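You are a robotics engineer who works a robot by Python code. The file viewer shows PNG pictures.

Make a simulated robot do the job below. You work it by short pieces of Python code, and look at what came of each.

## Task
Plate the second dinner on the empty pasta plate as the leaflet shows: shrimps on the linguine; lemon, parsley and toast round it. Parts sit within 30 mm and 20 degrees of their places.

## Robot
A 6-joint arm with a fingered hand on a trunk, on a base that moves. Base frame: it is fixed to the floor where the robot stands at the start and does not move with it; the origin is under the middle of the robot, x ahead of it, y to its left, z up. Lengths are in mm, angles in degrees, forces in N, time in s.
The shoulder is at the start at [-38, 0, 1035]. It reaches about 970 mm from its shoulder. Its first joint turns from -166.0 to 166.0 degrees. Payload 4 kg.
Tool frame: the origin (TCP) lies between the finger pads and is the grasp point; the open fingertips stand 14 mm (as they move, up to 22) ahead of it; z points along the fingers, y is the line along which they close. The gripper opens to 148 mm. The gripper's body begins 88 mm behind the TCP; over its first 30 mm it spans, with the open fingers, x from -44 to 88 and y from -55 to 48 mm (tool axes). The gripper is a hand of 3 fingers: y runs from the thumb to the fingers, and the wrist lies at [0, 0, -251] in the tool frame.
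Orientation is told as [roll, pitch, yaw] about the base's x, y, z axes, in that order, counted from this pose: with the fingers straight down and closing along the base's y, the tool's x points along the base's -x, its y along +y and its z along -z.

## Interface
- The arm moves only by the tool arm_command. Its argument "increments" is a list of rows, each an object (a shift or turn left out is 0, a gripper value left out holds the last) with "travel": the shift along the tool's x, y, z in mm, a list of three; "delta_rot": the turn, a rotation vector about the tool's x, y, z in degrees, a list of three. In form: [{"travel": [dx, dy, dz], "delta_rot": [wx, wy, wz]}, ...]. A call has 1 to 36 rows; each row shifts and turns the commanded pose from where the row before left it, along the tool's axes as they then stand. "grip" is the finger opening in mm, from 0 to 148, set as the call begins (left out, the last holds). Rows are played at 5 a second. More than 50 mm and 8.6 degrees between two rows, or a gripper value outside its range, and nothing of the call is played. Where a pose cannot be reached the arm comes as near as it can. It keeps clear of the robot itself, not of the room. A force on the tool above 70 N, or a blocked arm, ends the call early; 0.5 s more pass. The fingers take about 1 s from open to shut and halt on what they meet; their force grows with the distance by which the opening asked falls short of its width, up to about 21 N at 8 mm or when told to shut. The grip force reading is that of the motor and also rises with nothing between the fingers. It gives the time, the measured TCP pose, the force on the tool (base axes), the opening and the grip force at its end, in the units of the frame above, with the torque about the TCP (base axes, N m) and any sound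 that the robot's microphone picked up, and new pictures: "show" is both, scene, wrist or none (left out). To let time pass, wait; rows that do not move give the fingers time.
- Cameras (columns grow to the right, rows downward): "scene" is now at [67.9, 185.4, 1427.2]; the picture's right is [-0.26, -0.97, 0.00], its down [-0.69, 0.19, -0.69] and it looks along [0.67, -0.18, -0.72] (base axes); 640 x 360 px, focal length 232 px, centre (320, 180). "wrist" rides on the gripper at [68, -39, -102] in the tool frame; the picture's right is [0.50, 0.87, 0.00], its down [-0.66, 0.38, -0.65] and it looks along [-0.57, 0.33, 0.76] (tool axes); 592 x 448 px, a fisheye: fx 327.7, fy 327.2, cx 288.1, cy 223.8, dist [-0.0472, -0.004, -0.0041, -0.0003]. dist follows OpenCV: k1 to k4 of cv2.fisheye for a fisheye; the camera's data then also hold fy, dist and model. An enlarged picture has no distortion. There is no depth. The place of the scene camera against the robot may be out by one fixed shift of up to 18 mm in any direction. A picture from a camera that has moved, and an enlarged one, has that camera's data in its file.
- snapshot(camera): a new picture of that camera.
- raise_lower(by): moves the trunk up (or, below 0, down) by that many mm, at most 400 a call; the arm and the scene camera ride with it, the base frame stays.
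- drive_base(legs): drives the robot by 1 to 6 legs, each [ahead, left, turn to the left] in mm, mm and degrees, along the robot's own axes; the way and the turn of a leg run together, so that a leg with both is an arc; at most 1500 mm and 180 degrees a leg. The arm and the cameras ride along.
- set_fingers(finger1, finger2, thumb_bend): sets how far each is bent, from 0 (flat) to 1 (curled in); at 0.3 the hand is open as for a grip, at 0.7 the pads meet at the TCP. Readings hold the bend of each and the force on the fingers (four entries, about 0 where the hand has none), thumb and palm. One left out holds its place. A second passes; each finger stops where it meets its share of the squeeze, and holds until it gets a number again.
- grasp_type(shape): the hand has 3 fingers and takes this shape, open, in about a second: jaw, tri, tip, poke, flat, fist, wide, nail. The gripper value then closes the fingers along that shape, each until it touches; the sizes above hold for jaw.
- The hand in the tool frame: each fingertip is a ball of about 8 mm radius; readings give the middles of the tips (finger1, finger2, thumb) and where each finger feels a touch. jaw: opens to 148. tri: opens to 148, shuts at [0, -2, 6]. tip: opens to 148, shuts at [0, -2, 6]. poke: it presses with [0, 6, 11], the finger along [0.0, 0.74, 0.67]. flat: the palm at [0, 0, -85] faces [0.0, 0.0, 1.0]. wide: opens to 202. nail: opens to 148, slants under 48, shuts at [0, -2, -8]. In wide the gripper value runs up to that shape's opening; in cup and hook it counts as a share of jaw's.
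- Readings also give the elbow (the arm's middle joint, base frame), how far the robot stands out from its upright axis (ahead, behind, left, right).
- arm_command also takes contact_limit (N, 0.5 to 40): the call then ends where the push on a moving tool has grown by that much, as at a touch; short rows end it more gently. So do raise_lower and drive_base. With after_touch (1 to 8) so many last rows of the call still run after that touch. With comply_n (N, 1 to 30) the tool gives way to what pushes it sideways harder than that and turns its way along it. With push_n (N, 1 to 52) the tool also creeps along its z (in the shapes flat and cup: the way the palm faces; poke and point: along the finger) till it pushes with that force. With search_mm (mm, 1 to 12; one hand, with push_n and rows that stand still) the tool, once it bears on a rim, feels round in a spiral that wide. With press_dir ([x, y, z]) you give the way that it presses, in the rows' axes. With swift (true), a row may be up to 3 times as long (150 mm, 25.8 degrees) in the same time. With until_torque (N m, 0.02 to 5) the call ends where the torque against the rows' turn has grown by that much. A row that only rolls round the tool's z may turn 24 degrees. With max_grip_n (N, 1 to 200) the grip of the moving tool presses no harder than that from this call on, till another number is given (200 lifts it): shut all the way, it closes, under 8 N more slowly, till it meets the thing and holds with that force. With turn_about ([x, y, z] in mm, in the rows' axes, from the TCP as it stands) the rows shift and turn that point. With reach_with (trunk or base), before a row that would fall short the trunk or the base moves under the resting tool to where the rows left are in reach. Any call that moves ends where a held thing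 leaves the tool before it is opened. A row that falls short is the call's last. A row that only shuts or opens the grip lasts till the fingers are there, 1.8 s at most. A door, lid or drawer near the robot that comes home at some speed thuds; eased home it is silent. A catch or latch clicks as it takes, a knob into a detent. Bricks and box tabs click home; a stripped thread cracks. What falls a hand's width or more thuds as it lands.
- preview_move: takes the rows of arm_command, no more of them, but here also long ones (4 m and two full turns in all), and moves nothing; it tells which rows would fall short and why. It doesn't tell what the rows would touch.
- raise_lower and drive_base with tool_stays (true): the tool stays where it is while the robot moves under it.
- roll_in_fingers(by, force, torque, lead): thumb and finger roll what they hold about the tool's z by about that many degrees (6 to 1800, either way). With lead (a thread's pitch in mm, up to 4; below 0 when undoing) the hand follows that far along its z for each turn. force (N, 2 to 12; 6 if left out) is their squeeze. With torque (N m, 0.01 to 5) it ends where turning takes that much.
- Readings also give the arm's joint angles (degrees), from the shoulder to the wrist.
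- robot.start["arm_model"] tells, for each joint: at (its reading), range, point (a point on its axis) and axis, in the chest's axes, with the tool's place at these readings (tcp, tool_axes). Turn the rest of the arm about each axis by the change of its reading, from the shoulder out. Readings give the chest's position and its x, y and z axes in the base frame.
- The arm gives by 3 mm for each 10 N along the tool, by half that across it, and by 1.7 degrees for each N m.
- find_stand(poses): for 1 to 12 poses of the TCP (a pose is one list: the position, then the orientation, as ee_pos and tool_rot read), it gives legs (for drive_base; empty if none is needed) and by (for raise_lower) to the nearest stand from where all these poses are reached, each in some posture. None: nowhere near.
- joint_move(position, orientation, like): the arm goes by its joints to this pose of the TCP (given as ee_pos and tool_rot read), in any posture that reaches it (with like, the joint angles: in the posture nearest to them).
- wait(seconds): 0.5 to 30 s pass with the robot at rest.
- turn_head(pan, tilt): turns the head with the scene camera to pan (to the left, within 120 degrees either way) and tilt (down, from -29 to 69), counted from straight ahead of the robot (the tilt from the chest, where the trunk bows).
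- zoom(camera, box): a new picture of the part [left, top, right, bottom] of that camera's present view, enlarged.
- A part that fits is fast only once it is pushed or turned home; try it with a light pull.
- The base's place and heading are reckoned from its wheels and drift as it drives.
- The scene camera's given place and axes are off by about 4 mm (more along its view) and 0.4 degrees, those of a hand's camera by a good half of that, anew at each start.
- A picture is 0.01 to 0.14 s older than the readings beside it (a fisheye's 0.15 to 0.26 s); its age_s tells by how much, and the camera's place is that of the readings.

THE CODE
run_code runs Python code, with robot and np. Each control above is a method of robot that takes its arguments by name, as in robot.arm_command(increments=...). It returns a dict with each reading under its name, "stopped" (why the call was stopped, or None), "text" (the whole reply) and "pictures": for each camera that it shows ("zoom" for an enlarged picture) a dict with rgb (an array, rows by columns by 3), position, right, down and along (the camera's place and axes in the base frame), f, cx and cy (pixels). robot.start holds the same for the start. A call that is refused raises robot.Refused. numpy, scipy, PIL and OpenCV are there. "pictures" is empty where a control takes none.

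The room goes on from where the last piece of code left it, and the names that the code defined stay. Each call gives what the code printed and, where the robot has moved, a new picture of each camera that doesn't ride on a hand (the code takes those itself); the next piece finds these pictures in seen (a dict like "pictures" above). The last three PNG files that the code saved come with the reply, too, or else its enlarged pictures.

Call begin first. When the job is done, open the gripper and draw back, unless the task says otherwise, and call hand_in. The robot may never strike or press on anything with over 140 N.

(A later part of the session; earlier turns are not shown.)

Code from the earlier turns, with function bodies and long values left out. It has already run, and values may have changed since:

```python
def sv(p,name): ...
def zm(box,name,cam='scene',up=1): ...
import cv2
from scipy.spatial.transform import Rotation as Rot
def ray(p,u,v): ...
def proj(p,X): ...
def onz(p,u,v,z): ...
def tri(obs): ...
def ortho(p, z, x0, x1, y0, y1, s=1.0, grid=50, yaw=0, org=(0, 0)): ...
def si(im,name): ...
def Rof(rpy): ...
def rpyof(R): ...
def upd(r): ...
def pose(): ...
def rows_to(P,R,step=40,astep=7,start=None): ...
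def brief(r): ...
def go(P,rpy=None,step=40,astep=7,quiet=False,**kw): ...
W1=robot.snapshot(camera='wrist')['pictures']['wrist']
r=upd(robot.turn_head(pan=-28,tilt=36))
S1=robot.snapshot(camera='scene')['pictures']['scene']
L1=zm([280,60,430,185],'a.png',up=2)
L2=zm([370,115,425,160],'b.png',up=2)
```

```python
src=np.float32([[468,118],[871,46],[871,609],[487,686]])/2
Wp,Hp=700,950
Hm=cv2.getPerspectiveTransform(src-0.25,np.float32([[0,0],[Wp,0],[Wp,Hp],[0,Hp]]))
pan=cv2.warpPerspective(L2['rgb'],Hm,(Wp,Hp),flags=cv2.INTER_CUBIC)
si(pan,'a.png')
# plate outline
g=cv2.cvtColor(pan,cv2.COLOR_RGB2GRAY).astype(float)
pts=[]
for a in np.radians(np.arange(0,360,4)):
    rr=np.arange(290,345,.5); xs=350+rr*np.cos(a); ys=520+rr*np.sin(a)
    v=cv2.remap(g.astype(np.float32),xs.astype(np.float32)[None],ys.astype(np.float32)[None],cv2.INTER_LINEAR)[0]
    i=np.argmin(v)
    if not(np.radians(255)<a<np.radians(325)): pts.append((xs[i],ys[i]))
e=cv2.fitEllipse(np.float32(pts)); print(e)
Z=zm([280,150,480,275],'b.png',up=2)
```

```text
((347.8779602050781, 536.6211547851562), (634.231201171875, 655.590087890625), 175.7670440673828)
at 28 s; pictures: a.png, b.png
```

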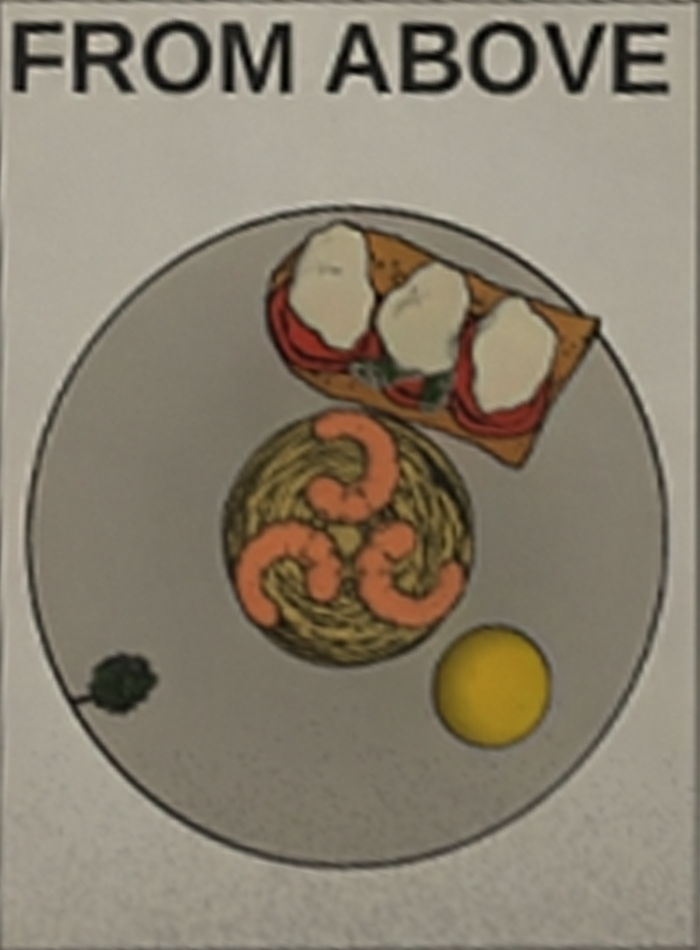

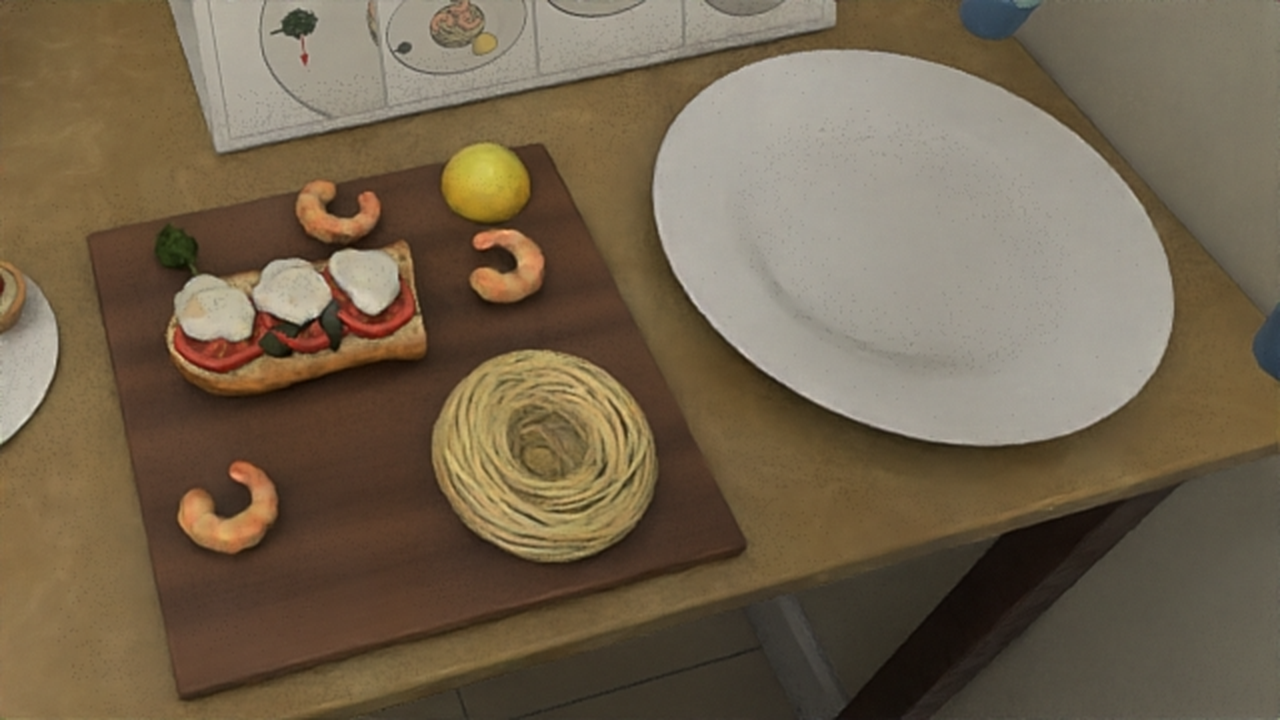

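```python
p,R=pose()
im=cv2.resize(S1['rgb'],None,fx=2,fy=2,interpolation=cv2.INTER_CUBIC)
for t in [[0,0,0],[68,-39,-102],[71,41,6],[-71,41,6],[0,-82,6],[0,0,-251],[0,0,-88],[0,0,-136]]:
    u,v=proj(S1,p+R@np.array(t))[0]*2; cv2.circle(im,(int(u),int(v)),4,(255,0,0),-1)
si(im[:500,800:],'a.png')
print(W1['position'])
np.set_printoptions(precision=3,suppress=True)
print(S1['right'],S1['down'],S1['along'])
np.set_printoptions(precision=1,suppress=True)
def wsnap():
    robot.wait(seconds=0.5)
    return robot.snapshot(camera='wrist')['pictures']['wrist']
r=go([620,60,1080],[0,0,17])
r=go([640,120,960],[0,0,17])
W2=wsnap(); si(cv2.resize(W2['rgb'],None,fx=2,fy=2,interpolation=cv2.INTER_CUBIC),'b.png')
```

```text
[ 473.3 -171.9 1202.2]
[ 0.036 -0.999  0.   ] [-0.765 -0.028 -0.643] [ 0.643  0.023 -0.766]
t 29.3 pos [620.3, 59.9, 1081.4] rot [-0.2, -0.1, 16.6] F [-0.5, -0.1, -0.3] open 147.8 gf 0.2 ff [0.0, 0.1, 0.0, 0.0, 0.0, 0.0] J [6.5, -2.4, 0.0, 99.6, 1.1, 72.2, -96.3] stop None
t 30.6 pos [640.7, 121.0, 958.3] rot [0.1, 0.1, 17.1] F [0.0, -0.6, -0.4] open 147.8 gf 0.0 ff [0.1, 0.0, 0.1, 0.0, 0.1, 0.0] J [-1.1, 9.0, 0.0, 105.2, 0.0, 55.4, -88.9] stop None
at 31 s; pictures: scene, a.png, b.png
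```

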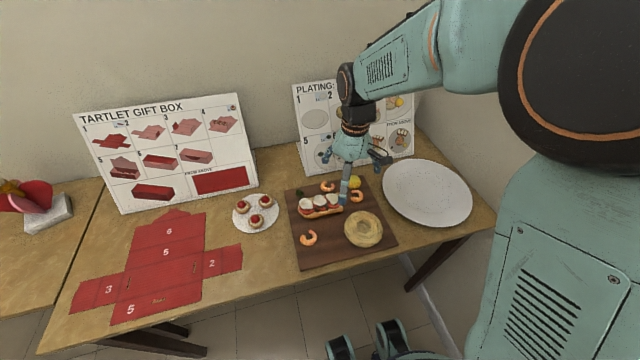

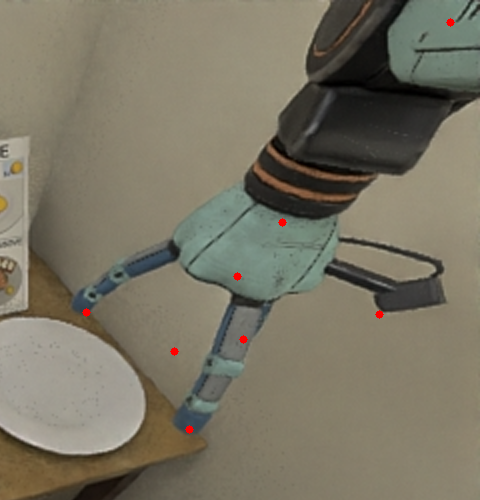

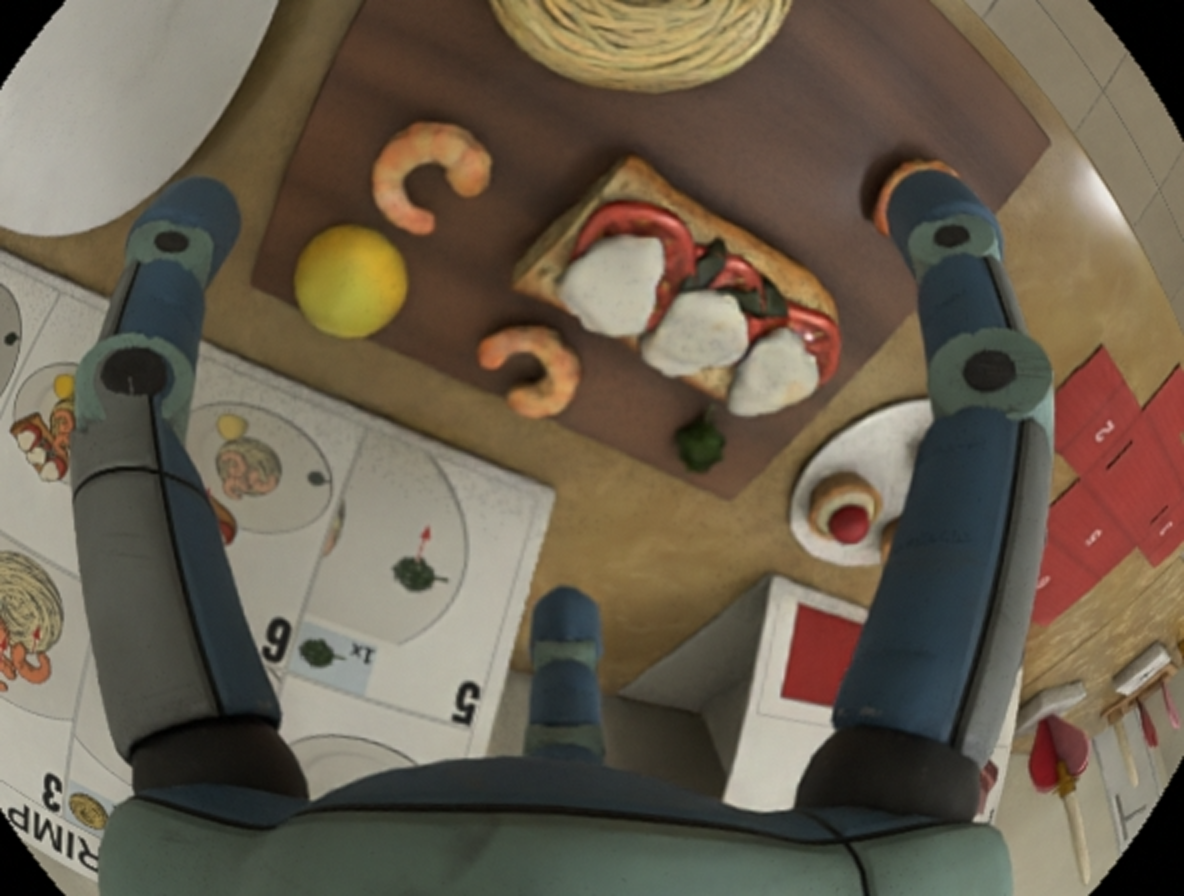

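```python
def big(p,name,k=2): si(cv2.resize(p['rgb'],None,fx=k,fy=k,interpolation=cv2.INTER_CUBIC),name)
r=go([570,40,960],[0,0,17]); W3=wsnap(); big(W3,'a.png')
r=go([640,-150,980],[0,0,17]); W4=wsnap(); big(W4,'b.png')
r=go([680,-60,980],[0,0,-40]); W5=wsnap(); big(W5,'c.png')
```

```text
t 32.1 pos [565.3, 39.3, 960.0] rot [0.4, -0.2, 17.0] F [-0.7, -0.3, 0.3] open 147.8 gf 0.1 ff [0.0, 0.0, 0.0, 0.1, 0.0, 0.1] J [8.5, -3.6, 0.0, 122.9, 2.6, 50.1, -99.9] stop None
t 34.3 pos [642.1, -150.3, 983.0] rot [0.0, 0.1, 17.1] F [0.2, -0.8, 0.2] open 147.8 gf 0.1 ff [0.0, 0.0, 0.0, 0.1, 0.0, 0.1] J [35.8, 8.9, 0.0, 103.8, 7.1, 59.1, -129.0] stop None
t 37.0 pos [681.4, -60.3, 978.4] rot [0.1, -0.2, -40.1] F [-0.7, 0.9, -0.5] open 147.8 gf 0.0 ff [0.0, 0.1, 0.0, 0.0, 0.0, 0.0] J [23.1, 11.1, 0.0, 99.7, 4.7, 59.4, -57.9] stop None
at 38 s; pictures: scene, a.png, b.png, c.png
```

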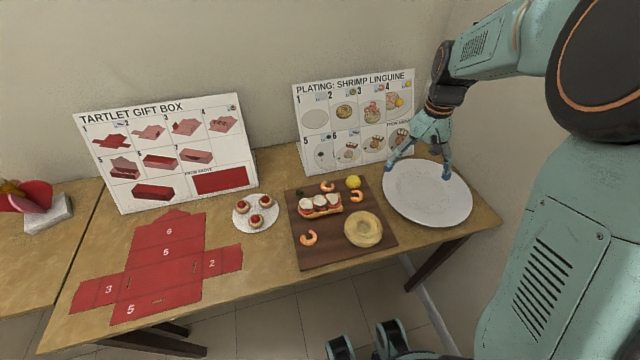

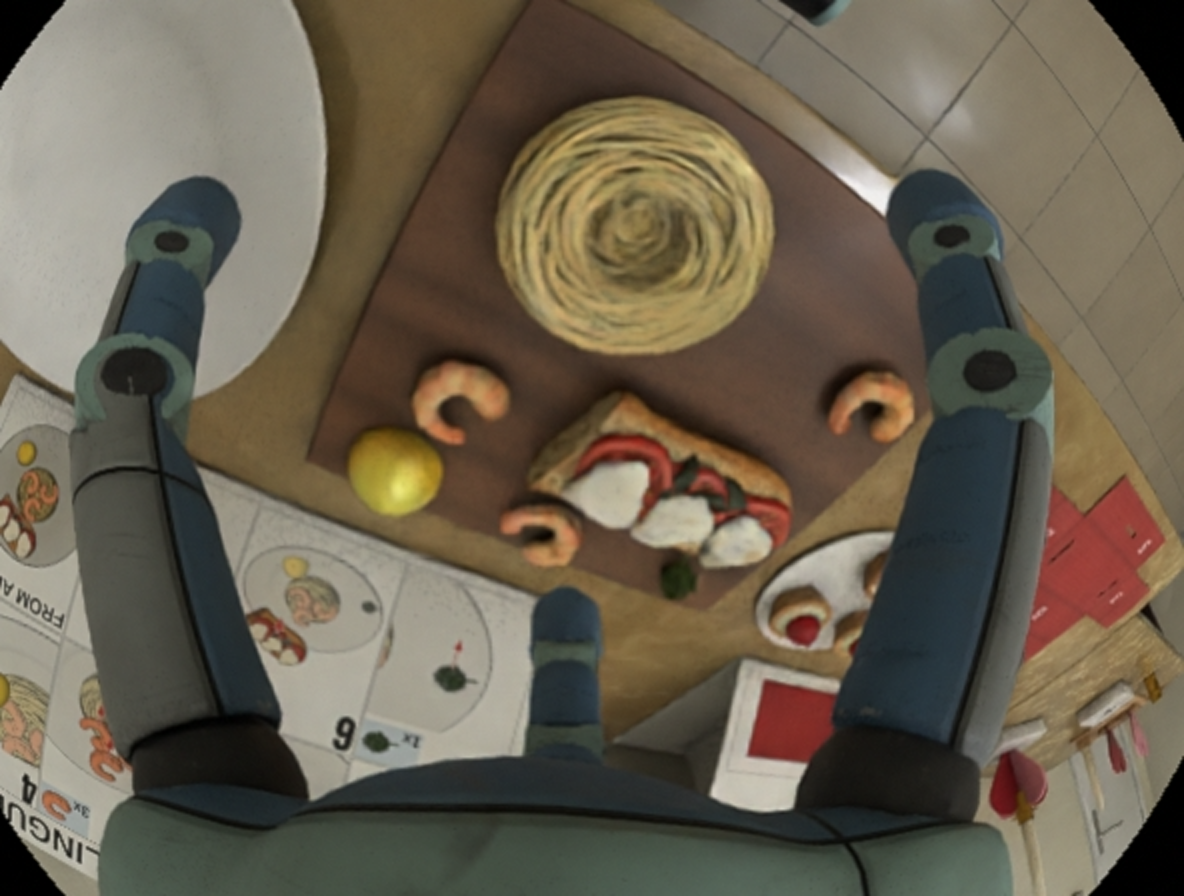

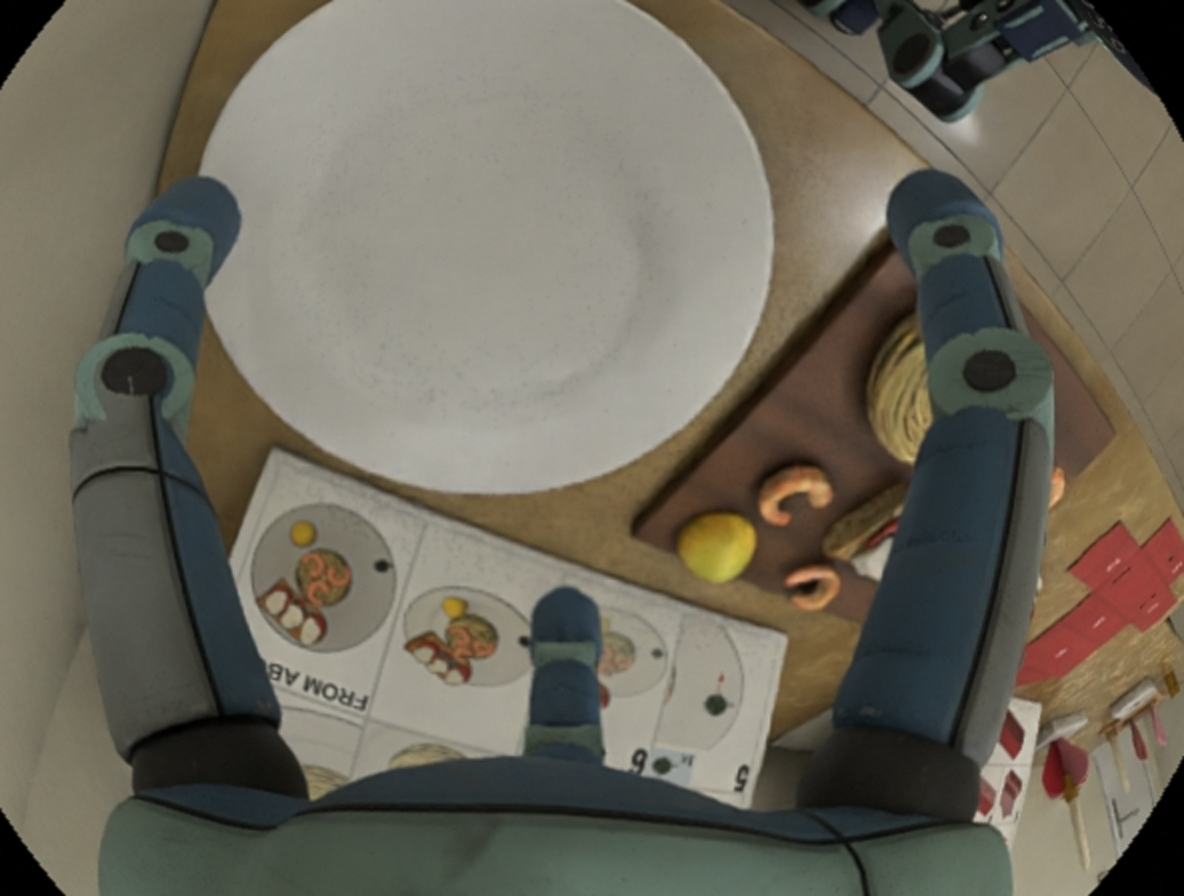

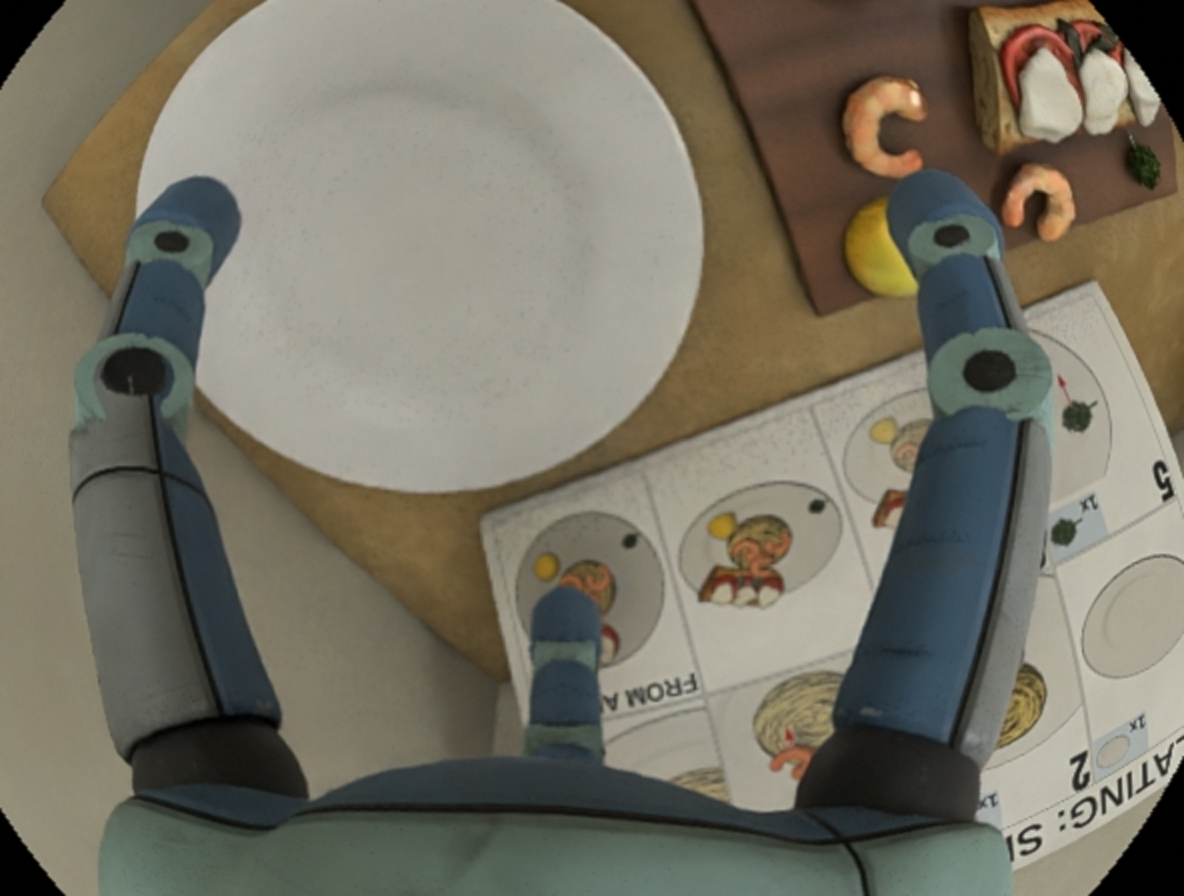

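```python
def T2(*obs): return tri([(p,u/2-.25,v/2-.25) for p,u,v in obs])
print('board FR',T2((W2,252,287),(W3,308,459),(W4,635,537),(W5,818,317)))
print('board FL',T2((W2,731,499),(W3,703,609)))
print('board NL',T2((W2,1051,143),(W4,1116,431)))
print('leaf BR',T2((W4,273,448),(W5,480,517),(W3,19,376)))
print('leaf BL',T2((W2,555,490),(W4,786,633),(W5,1097,281)))
print('lemon',T2((W2,351,282),(W3,395,471),(W4,717,546)))
print('parsley',T2((W2,699,444),(W3,679,578),(W5,1143,165)))
print('toast FR top',T2((W2,513,283),(W3,528,482),(W4,824,550),(W5,999,155)))
from scipy.optimize import least_squares
rim={'W4':[(772,240),(760,320),(700,410),(600,472),(500,494),(400,483),(300,428),(222,335),(200,165),(250,55),(700,55),(750,135)],
'W5':[(703,250),(690,155),(640,60),(680,345),(600,437),(500,486),(420,492),(320,468),(230,415),(137,195),(160,105),(220,30)],
'W3':[(327,150),(320,70),(312,250),(265,345),(225,383),(30,372)]}
Ws={'W3':W3,'W4':W4,'W5':W5}
def res(x):
    out=[]
    for k,l in rim.items():
        for u,v in l:
            X=onz(Ws[k],u/2-.25,v/2-.25,x[2]); out.append(np.hypot(X[0]-x[0],X[1]-x[1])-x[3])
    return out
s=least_squares(res,[740,-150,800,140]); print(s.x,np.array(s.fun))
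```

```text
board FR (array([776.2,  45.7, 807.5]), [2.4, 0.6, 0.7, 2.8])
board FL (array([701.8, 317.7, 800.6]), [1.1, 1.1])
board NL (array([438.8, 241.2, 801.8]), [0.5, 0.5])
leaf BR (array([ 892.6, -158.6,  801.6]), [1.7, 3.1, 2.3])
leaf BL (array([769.5, 245.4, 797.9]), [2.3, 1.8, 3.5])
lemon (array([738.4,  82.9, 815.1]), [0.4, 0.4, 0.8])
parsley (array([680. , 253.8, 820.1]), [2.6, 1.0, 2.1])
toast FR top (array([683.8, 131.3, 824.7]), [0.7, 1.1, 1.5, 3.0])
[ 709.6 -153.   819.6  140. ] [-3.  -1.2 -1.3 -1.3  1.4  3.3 -0.4 -0.7  0.3  3.6 -2.  -3.3  0.3  1.5
  3.8 -0.3 -2.6 -0.7 -1.8 -4.7 -3.6  0.2  3.3  2.9 -0.3  0.4 -1.  -0.3
  1.   6.6]
at 38 s; pictures: none, as the robot has not moved
```

```python
r=go([700,-130,960],[0,0,10]); W6=wsnap(); big(W6,'a.png')
uv=proj(W6,[905,-95,870])[0]; print(uv)
LW=zm([int(uv[0]-70),int(uv[1]-65),int(uv[0]+70),int(uv[1]+65)],'b.png',cam='wrist',up=2)
```

```text
t 39.7 pos [700.4, -130.6, 960.9] rot [-0.5, 0.3, 9.9] F [0.7, -0.8, -0.1] open 147.8 gf 0.1 ff [0.0, 0.0, 0.1, 0.0, 0.0, 0.0] J [30.9, 16.8, 0.0, 94.7, 5.8, 59.7, -116.3] stop None
[184.9 293.2]
at 40 s; pictures: scene, a.png, b.png
```

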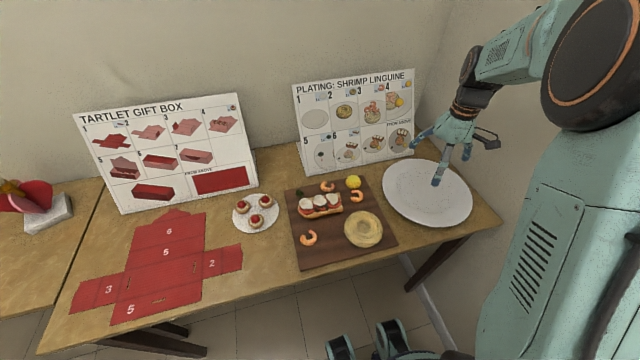

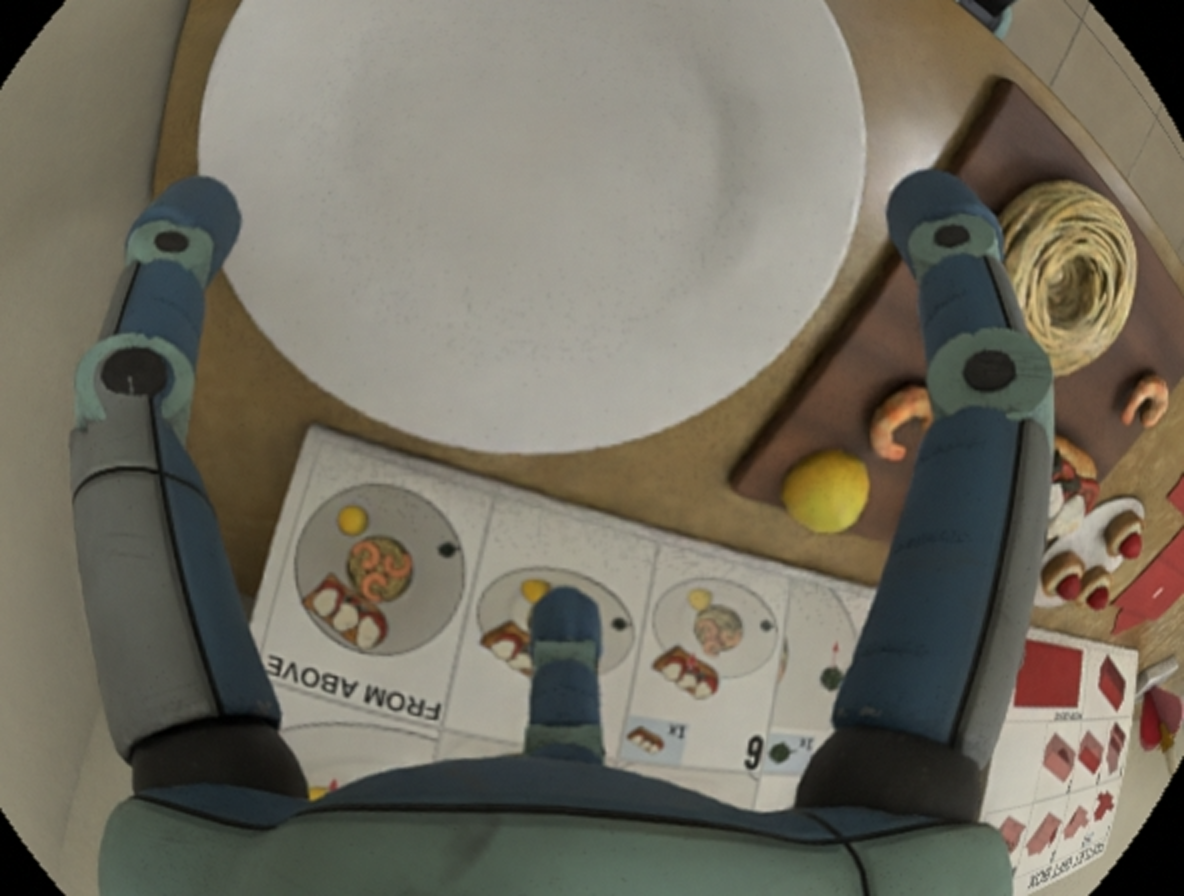

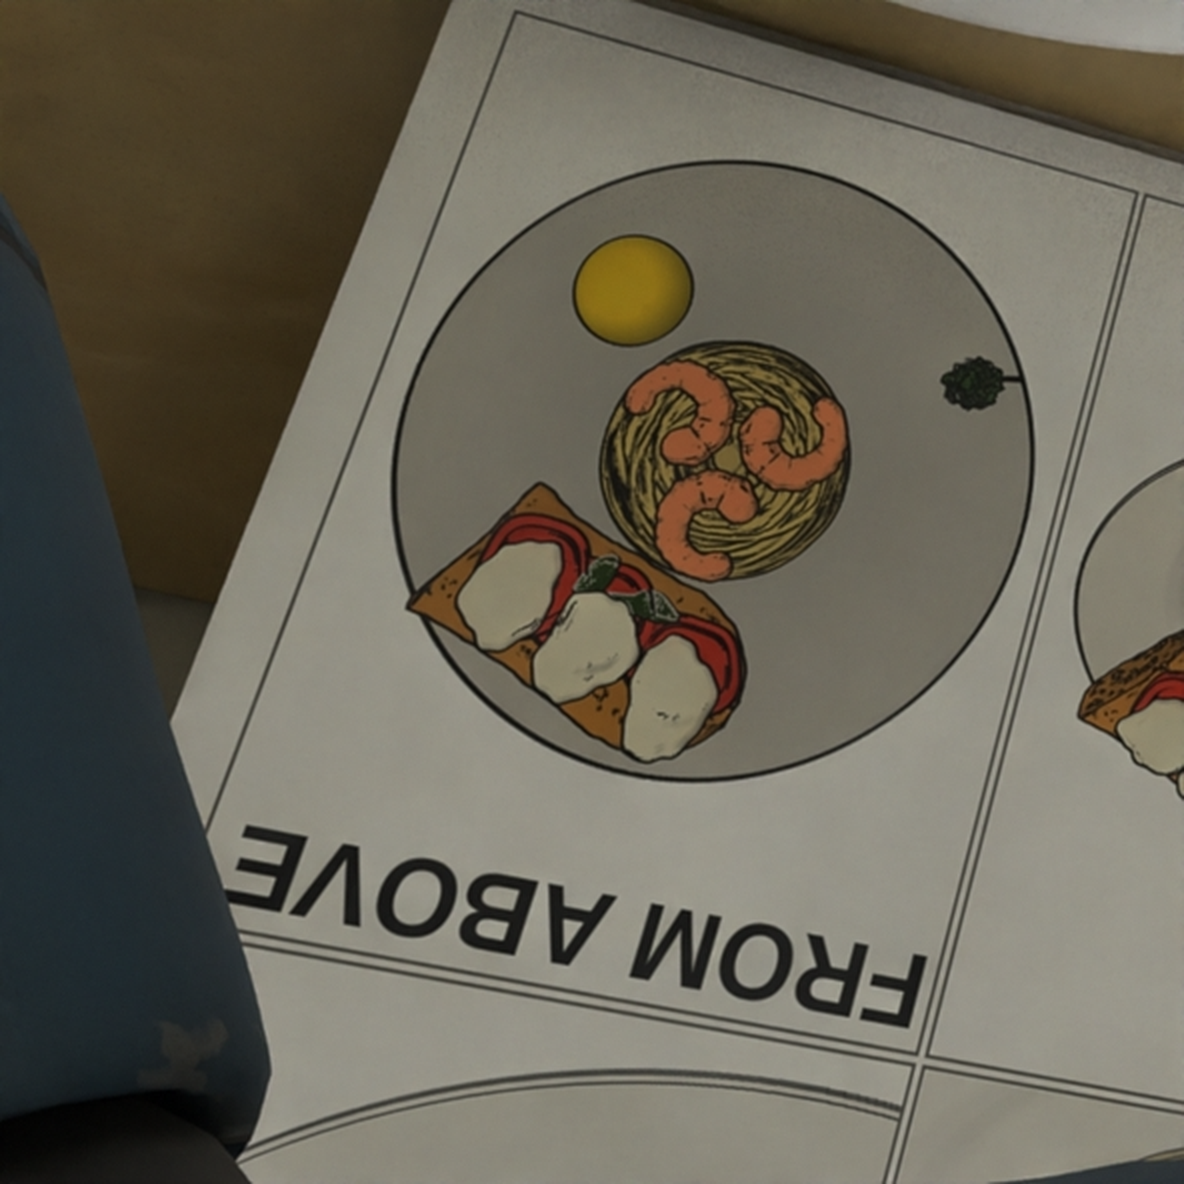

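```python
src=np.float32([[916,1052],[174.5,918.2],[516,13],[1137,193]])/2-.25
Wp,Hp=700,920
Hm=cv2.getPerspectiveTransform(src,np.float32([[0,0],[Wp,0],[Wp,Hp],[0,Hp]]))
pan=cv2.warpPerspective(LW['rgb'],Hm,(Wp,Hp),flags=cv2.INTER_CUBIC)
g=cv2.cvtColor(pan,cv2.COLOR_RGB2GRAY).astype(np.float32)
pts=[]
for a in np.radians(np.arange(0,360,3)):
    rr=np.arange(300,340,.25); xs=350+rr*np.cos(a); ys=518+rr*np.sin(a)
    v=cv2.remap(g,xs.astype(np.float32)[None],ys.astype(np.float32)[None],cv2.INTER_LINEAR)[0]
    i=np.argmin(v)
    if not(np.radians(255)<a<np.radians(328)) and not (np.radians(140)<a<np.radians(155)): pts.append((xs[i],ys[i]))
pts=np.array(pts)
s=least_squares(lambda x:np.hypot((pts[:,0]-x[0])/x[2],(pts[:,1]-x[1])/x[3])-1,[350,518,320,320]); print(s.x,np.abs(s.fun).max())
cxp,cyp,rx,ry=s.x
K=3.0; RP=140
A=np.array([[K*RP/rx,0,480-cxp*K*RP/rx],[0,K*RP/ry,480-cyp*K*RP/ry],[0,0,1]])
PLAN=cv2.warpPerspective(LW['rgb'],A@Hm,(960,960),flags=cv2.INTER_CUBIC)
PLAN=np.clip(PLAN*1.5,0,255).astype(np.uint8)
im=PLAN.copy()
for k in range(-150,151,25):
    cv2.line(im,(int(480+k*K),0),(int(480+k*K),960),(0,200,255),1); cv2.line(im,(0,int(480+k*K)),(960,int(480+k*K)),(0,200,255),1)
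si(cv2.addWeighted(im,.35,PLAN,.65,0),'a.png')
r=go([530,150,900],[0,0,17],grip=0)
print(r['fingertips'])
r=go([530,150,845])
r=go([530,150,800],step=3,contact_limit=2.5); print(r['text'])
```

```text
[349.4 520.4 319.1 319.3] 0.0027038173798605847
t 42.4 pos [529.1, 150.4, 901.0] rot [0.1, -0.3, 17.1] F [0.3, 0.2, -0.2] open 105.6 gf 0.0 ff [0.0, 0.1, 0.0, 0.0, 0.1, 0.0] J [-11.5, 2.8, 0.0, 126.7, -3.2, 39.9, -76.4] stop None
[[49.3, 28.2, 6.4], [-48.5, 27.8, 6.0], [0.0, -68.0, 6.6]]
t 43.6 pos [530.9, 151.2, 849.1] rot [-1.0, -0.4, 17.1] F [-1.2, 3.8, 14.1] open 83.8 gf 0.1 ff [0.0, 0.0, 0.0, 0.0, 14.8, 0.1] J [-12.0, 9.5, 0.0, 128.5, -6.4, 31.6, -72.9] stop None
t 44.7 pos [530.1, 150.6, 849.3] rot [-1.2, -0.4, 17.3] F [1.3, 0.2, 4.9] open 66.4 gf 0.0 ff [0.1, 0.0, 0.0, 0.0, 4.2, 0.0] J [-12.0, 9.4, 0.0, 128.5, -6.6, 31.7, -72.8] stop stopped in row 2: the force on the tool changed by as much as was asked; the commanded pose now lies on the row's line, as far along as the tool got
time: 44.7
ee_pos: [530.1, 150.6, 849.3]
tool_rot: [-1.2, -0.4, 17.3]
contact_force: [1.3, 0.2, 4.9]
torque: [-0.28, -0.13, 0.11]
opening: 66.4
grasp_force: 0.0
shape: jaw
bend: [0.62, 0.62, 0.4]
finger forces: [0.1, 0.0, 0.0, 0.0, 4.2, 0.0]
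fingertips: [[20.7, 11.1, 6.0], [-20.2, 10.2, 7.0], [-0.8, -69.3, 6.0]]
touch: [-, -, [1.9, -74.9, 12.2]]
joint angles: [-12.0, 9.4, 0.0, 128.5, -6.6, 31.7, -72.8]
elbow: [345.4, 41.4, 1373.3]
joints allow a turn about the tool's z of: [250.0, -90.0]
trunk travel left (down, up): [-186.0, 131.0]
robot x, y, heading: [231.9, -17.5, 17.2]
stands out: [392.0, 311.0, 351.0, 260.0]
chest position: [167.9, -33.8, 1041.1]
chest axes: [[0.9398, 0.2882, -0.1838], [-0.2932, 0.956, -0.0001], [0.1757, 0.054, 0.983]]
head pan, tilt: [-15.0, 50.0]
stopped in row 2: the force on the tool changed by as much as was asked; the commanded pose now lies on the row's line, as far along as the tool got
at 45 s; pictures: scene, a.png
```

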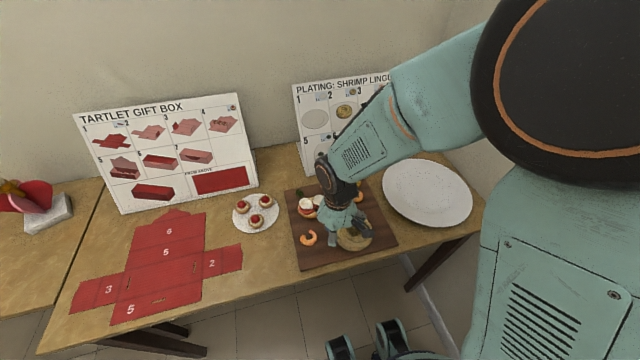

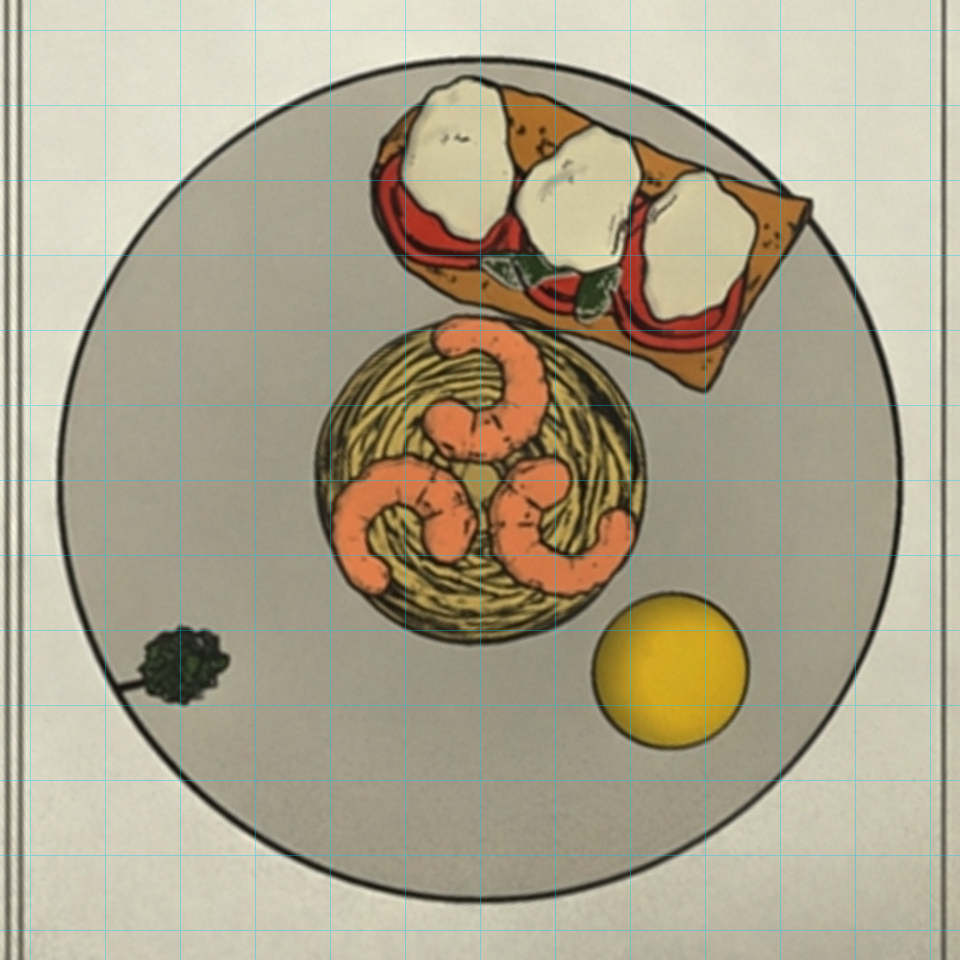

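```python
r=go([530,150,910],[0,0,17],grip=90)
r=upd(robot.arm_command(increments=[{}],grip=0)); print(r['text'])
r=upd(robot.arm_command(increments=[{}],grip=0)); brief(r); print(r['fingertips'])
Z=zm([280,150,480,275],'b.png',up=2)
```

```text
t 47.6 pos [530.7, 147.7, 910.3] rot [1.3, 0.1, 17.0] F [-0.3, 0.3, 1.5] open 88.5 gf 0.1 ff [0.1, 0.0, 0.0, 0.0, 0.0, 0.0] J [-10.2, 1.8, 0.0, 126.0, -0.8, 41.7, -79.3] stop None
time: 50.9
ee_pos: [530.6, 147.3, 910.4]
tool_rot: [1.3, 0.2, 17.0]
contact_force: [-0.2, 0.1, -0.1]
mean force: [0.0, 0.06, -0.06]
torque: [0.0, -0.01, 0.02]
opening: 0.1
grasp_force: 15.2
shape: jaw
bend: [0.69, 0.69, 0.7]
finger forces: [0.0, 0.0, 0.0, 0.0, 0.0, 0.1]
fingertips: [[6.6, 5.1, 7.0], [-7.5, 3.9, 6.5], [0.0, -6.3, 7.1]]
joint angles: [-10.2, 1.8, 0.0, 126.0, -0.8, 41.7, -79.4]
elbow: [304.4, 17.1, 1390.6]
joints allow a turn about the tool's z of: [250.0, -90.0]
trunk travel left (down, up): [-186.0, 131.0]
robot x, y, heading: [231.8, -17.4, 17.2]
stands out: [385.0, 311.0, 351.0, 260.0]
chest position: [168.0, -33.8, 1041.1]
chest axes: [[0.9397, 0.2883, -0.1838], [-0.2933, 0.956, 0.0], [0.1757, 0.0539, 0.983]]
head pan, tilt: [-15.0, 50.0]
t 51.3 pos [530.6, 147.3, 910.4] rot [1.3, 0.2, 17.0] F [0.6, -0.3, -0.1] open 0.1 gf 20.9 ff [0.0, 0.1, 0.0, 0.1, 0.0, 0.0] J [-10.2, 1.8, 0.0, 126.0, -0.8, 41.7, -79.4] stop None
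[[5.5, 5.4, 6.4], [-6.1, 4.5, 5.4], [-0.1, -3.3, 6.1]]
at 51 s; pictures: scene, b.png
```

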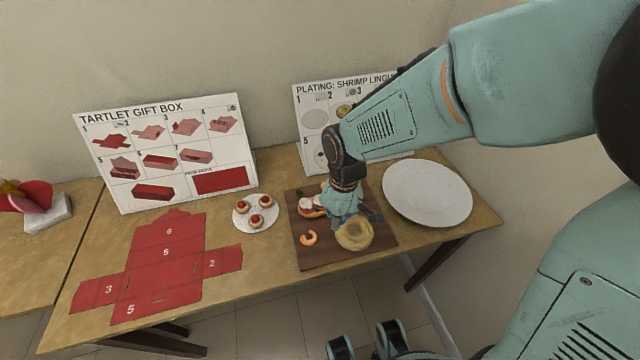

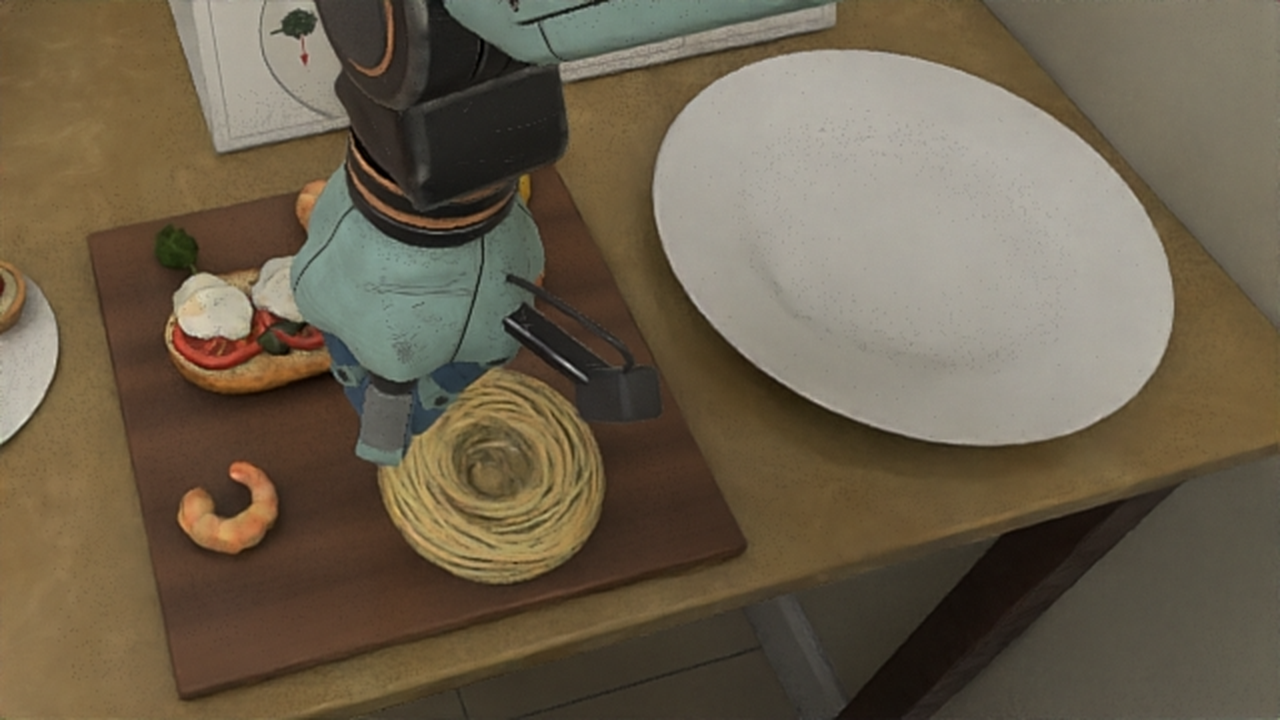

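```python
def fine(P,rpy=None,tol=0.8,atol=0.4,n=3,**kw):
    R=pose()[1] if rpy is None else (Rof(rpy) if np.ndim(rpy)==1 else rpy)
    r=go(P,R,quiet=True,**kw)
    for i in range(n):
        if r['stopped']: break
        p,Rc=pose()
        if np.linalg.norm(p-P)<tol and np.degrees(Rot.from_matrix(Rc.T@R).magnitude())<atol: break
        r=go(P,R,quiet=True)
    brief(r); return r
def grip(g,tol=1.5,**kw):
    for i in range(4):
        r=upd(robot.arm_command(increments=[{}],grip=g,**kw))
        if abs(r['opening']-g)<tol or r['grasp_force']>2: break
    brief(r); print(r['fingertips'],r.get('touch')); return r
def down(d,lim=2.0,step=2.0,**kw):
    p,R=pose()
    n=int(np.ceil(d/step)); t=R.T@np.array([0,0,-d/n])
    rows=[{'travel':[float(x) for x in t]} for _ in range(n)]
    while rows:
        r=upd(robot.arm_command(increments=rows[:36],contact_limit=lim,**kw)); rows=rows[36:]
        if r['stopped']: break
    brief(r); return r
def up(d,step=8,**kw):
    p,R=pose()
    n=int(np.ceil(abs(d)/step)); t=R.T@np.array([0,0,d/n])
    r=upd(robot.arm_command(increments=[{'travel':[float(x) for x in t]} for _ in range(n)],**kw)); brief(r); return r
print(robot.preview_move(increments=rows_to([505,175,810],Rof([0,0,17])))['text'])
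r=fine([505,175,880],[0,0,17])
W7=wsnap(); big(W7,'a.png')
```

```text
every row is in reach
fingertips at the last pose, as now bent (base frame): [[498.0, 179.0, 803.0], [509.0, 182.0, 804.0], [505.0, 172.0, 803.0]]
t 53.8 pos [505.9, 176.5, 879.3] rot [-0.3, 0.2, 17.1] F [0.3, 0.7, 0.5] open 0.1 gf 20.7 ff [0.1, 0.1, 0.1, 0.1, 0.0, 0.0] J [-17.2, 5.0, 0.0, 128.7, -5.6, 36.5, -68.6] stop None
at 54 s; pictures: scene, a.png
```

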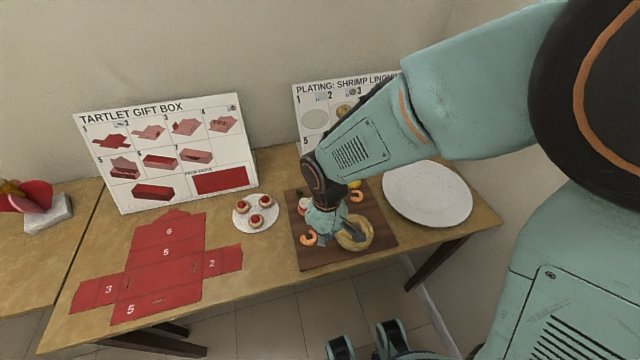

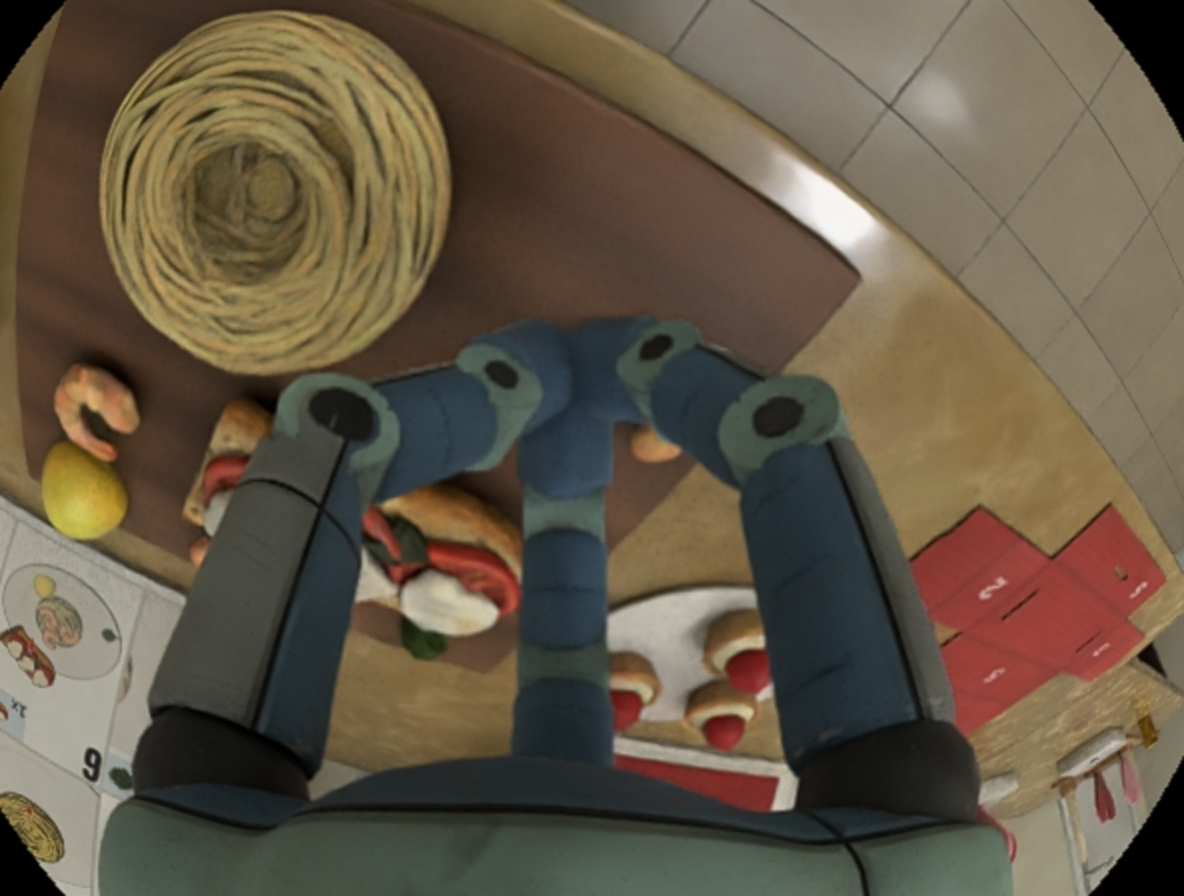

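```python
r=go([505,175,840])
r=down(40); print(r.get('touch'),r['fingertips'])
r=upd(robot.wait(seconds=0.5)); print(r['ee_pos'],r['mean force'] if 'mean force' in r else r['contact_force'])
r=up(25); W8=wsnap()
r=up(80,step=25)
r=fine([712,-153,900],[0,0,17]); W9=wsnap(); big(W9,'a.png')
r=go([712,-153,845])
r=down(45); print(r.get('touch'),r['fingertips'])
r=upd(robot.wait(seconds=0.5)); print(r['ee_pos'],r['mean force'] if 'mean force' in r else r['contact_force'])
r=up(24);r=up(100,step=30)
```

```text
t 55.0 pos [504.5, 173.6, 841.3] rot [0.1, 0.1, 17.0] F [-0.5, 0.6, -1.2] open 0.1 gf 21.2 ff [0.0, 0.0, 0.0, 0.0, 0.1, 0.0] J [-16.4, 9.9, 0.0, 130.5, -5.6, 29.6, -69.0] stop None
t 57.2 pos [503.1, 175.2, 827.8] rot [0.1, 0.2, 17.0] F [0.3, -0.2, 0.2] open 0.1 gf 20.8 ff [0.0, 0.1, 0.0, 0.0, 0.0, 0.0] J [-16.5, 11.8, 0.0, 130.8, -6.0, 27.4, -68.4] stop stopped in row 8: the force on the tool changed by as much as was asked; the commanded pose now lies on the row's line, as far along as the tool got
None [[5.5, 5.4, 6.4], [-6.1, 4.5, 5.4], [-0.1, -3.3, 6.1]]
[503.1, 175.2, 827.8] [-0.34, 0.16, 0.21]
t 59.0 pos [503.2, 175.9, 852.5] rot [0.1, 0.1, 17.0] F [-0.4, -0.1, -0.1] open 0.1 gf 21.3 ff [0.1, 0.0, 0.1, 0.0, 0.1, 0.0] J [-16.7, 8.3, 0.0, 130.1, -5.3, 31.6, -69.0] stop None
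t 60.6 pos [504.0, 175.4, 932.4] rot [0.1, 0.1, 17.0] F [0.0, 0.5, -0.4] open 0.1 gf 21.1 ff [0.0, 0.0, 0.0, 0.0, 0.1, 0.1] J [-17.5, -1.4, 0.0, 125.9, -4.1, 45.4, -69.9] stop None
t 64.5 pos [713.0, -152.9, 900.4] rot [0.0, -0.1, 17.1] F [-0.2, 0.8, -0.6] open 0.1 gf 21.4 ff [0.0, 0.0, 0.1, 0.0, 0.1, 0.0] J [32.7, 23.6, 0.0, 94.5, 7.1, 53.2, -126.6] stop None
t 65.9 pos [711.7, -154.8, 844.6] rot [0.0, -0.1, 17.1] F [0.1, -0.2, 0.3] open 0.1 gf 21.1 ff [0.1, 0.1, 0.1, 0.0, 0.0, 0.1] J [32.2, 28.5, 0.0, 96.7, 7.8, 46.1, -127.3] stop None
t 69.2 pos [712.6, -152.9, 820.9] rot [0.0, -0.1, 17.1] F [0.5, -0.2, 0.5] open 0.1 gf 20.5 ff [0.0, 0.1, 0.0, 0.1, 0.1, 0.0] J [32.0, 30.7, 0.0, 97.1, 8.1, 43.4, -127.5] stop stopped in row 14: the force on the tool changed by as much as was asked; the commanded pose now lies on the row's line, as far along as the tool got
None [[5.5, 5.4, 6.4], [-6.1, 4.5, 5.4], [-0.1, -3.3, 6.1]]
[712.6, -152.9, 820.9] [0.2, -0.23, 0.82]
t 70.7 pos [711.4, -154.7, 845.3] rot [0.0, -0.1, 17.1] F [-0.3, -0.6, -0.8] open 0.1 gf 21.3 ff [0.1, 0.0, 0.0, 0.0, 0.0, 0.0] J [32.3, 28.3, 0.0, 97.0, 7.8, 46.0, -127.3] stop None
t 72.0 pos [710.0, -151.9, 944.6] rot [0.0, -0.1, 17.1] F [0.1, 0.0, -0.7] open 0.1 gf 21.1 ff [0.0, 0.0, 0.0, 0.0, 0.1, 0.0] J [33.2, 20.2, 0.0, 92.4, 6.7, 58.7, -126.2] stop None
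at 72 s; pictures: scene, a.png
```

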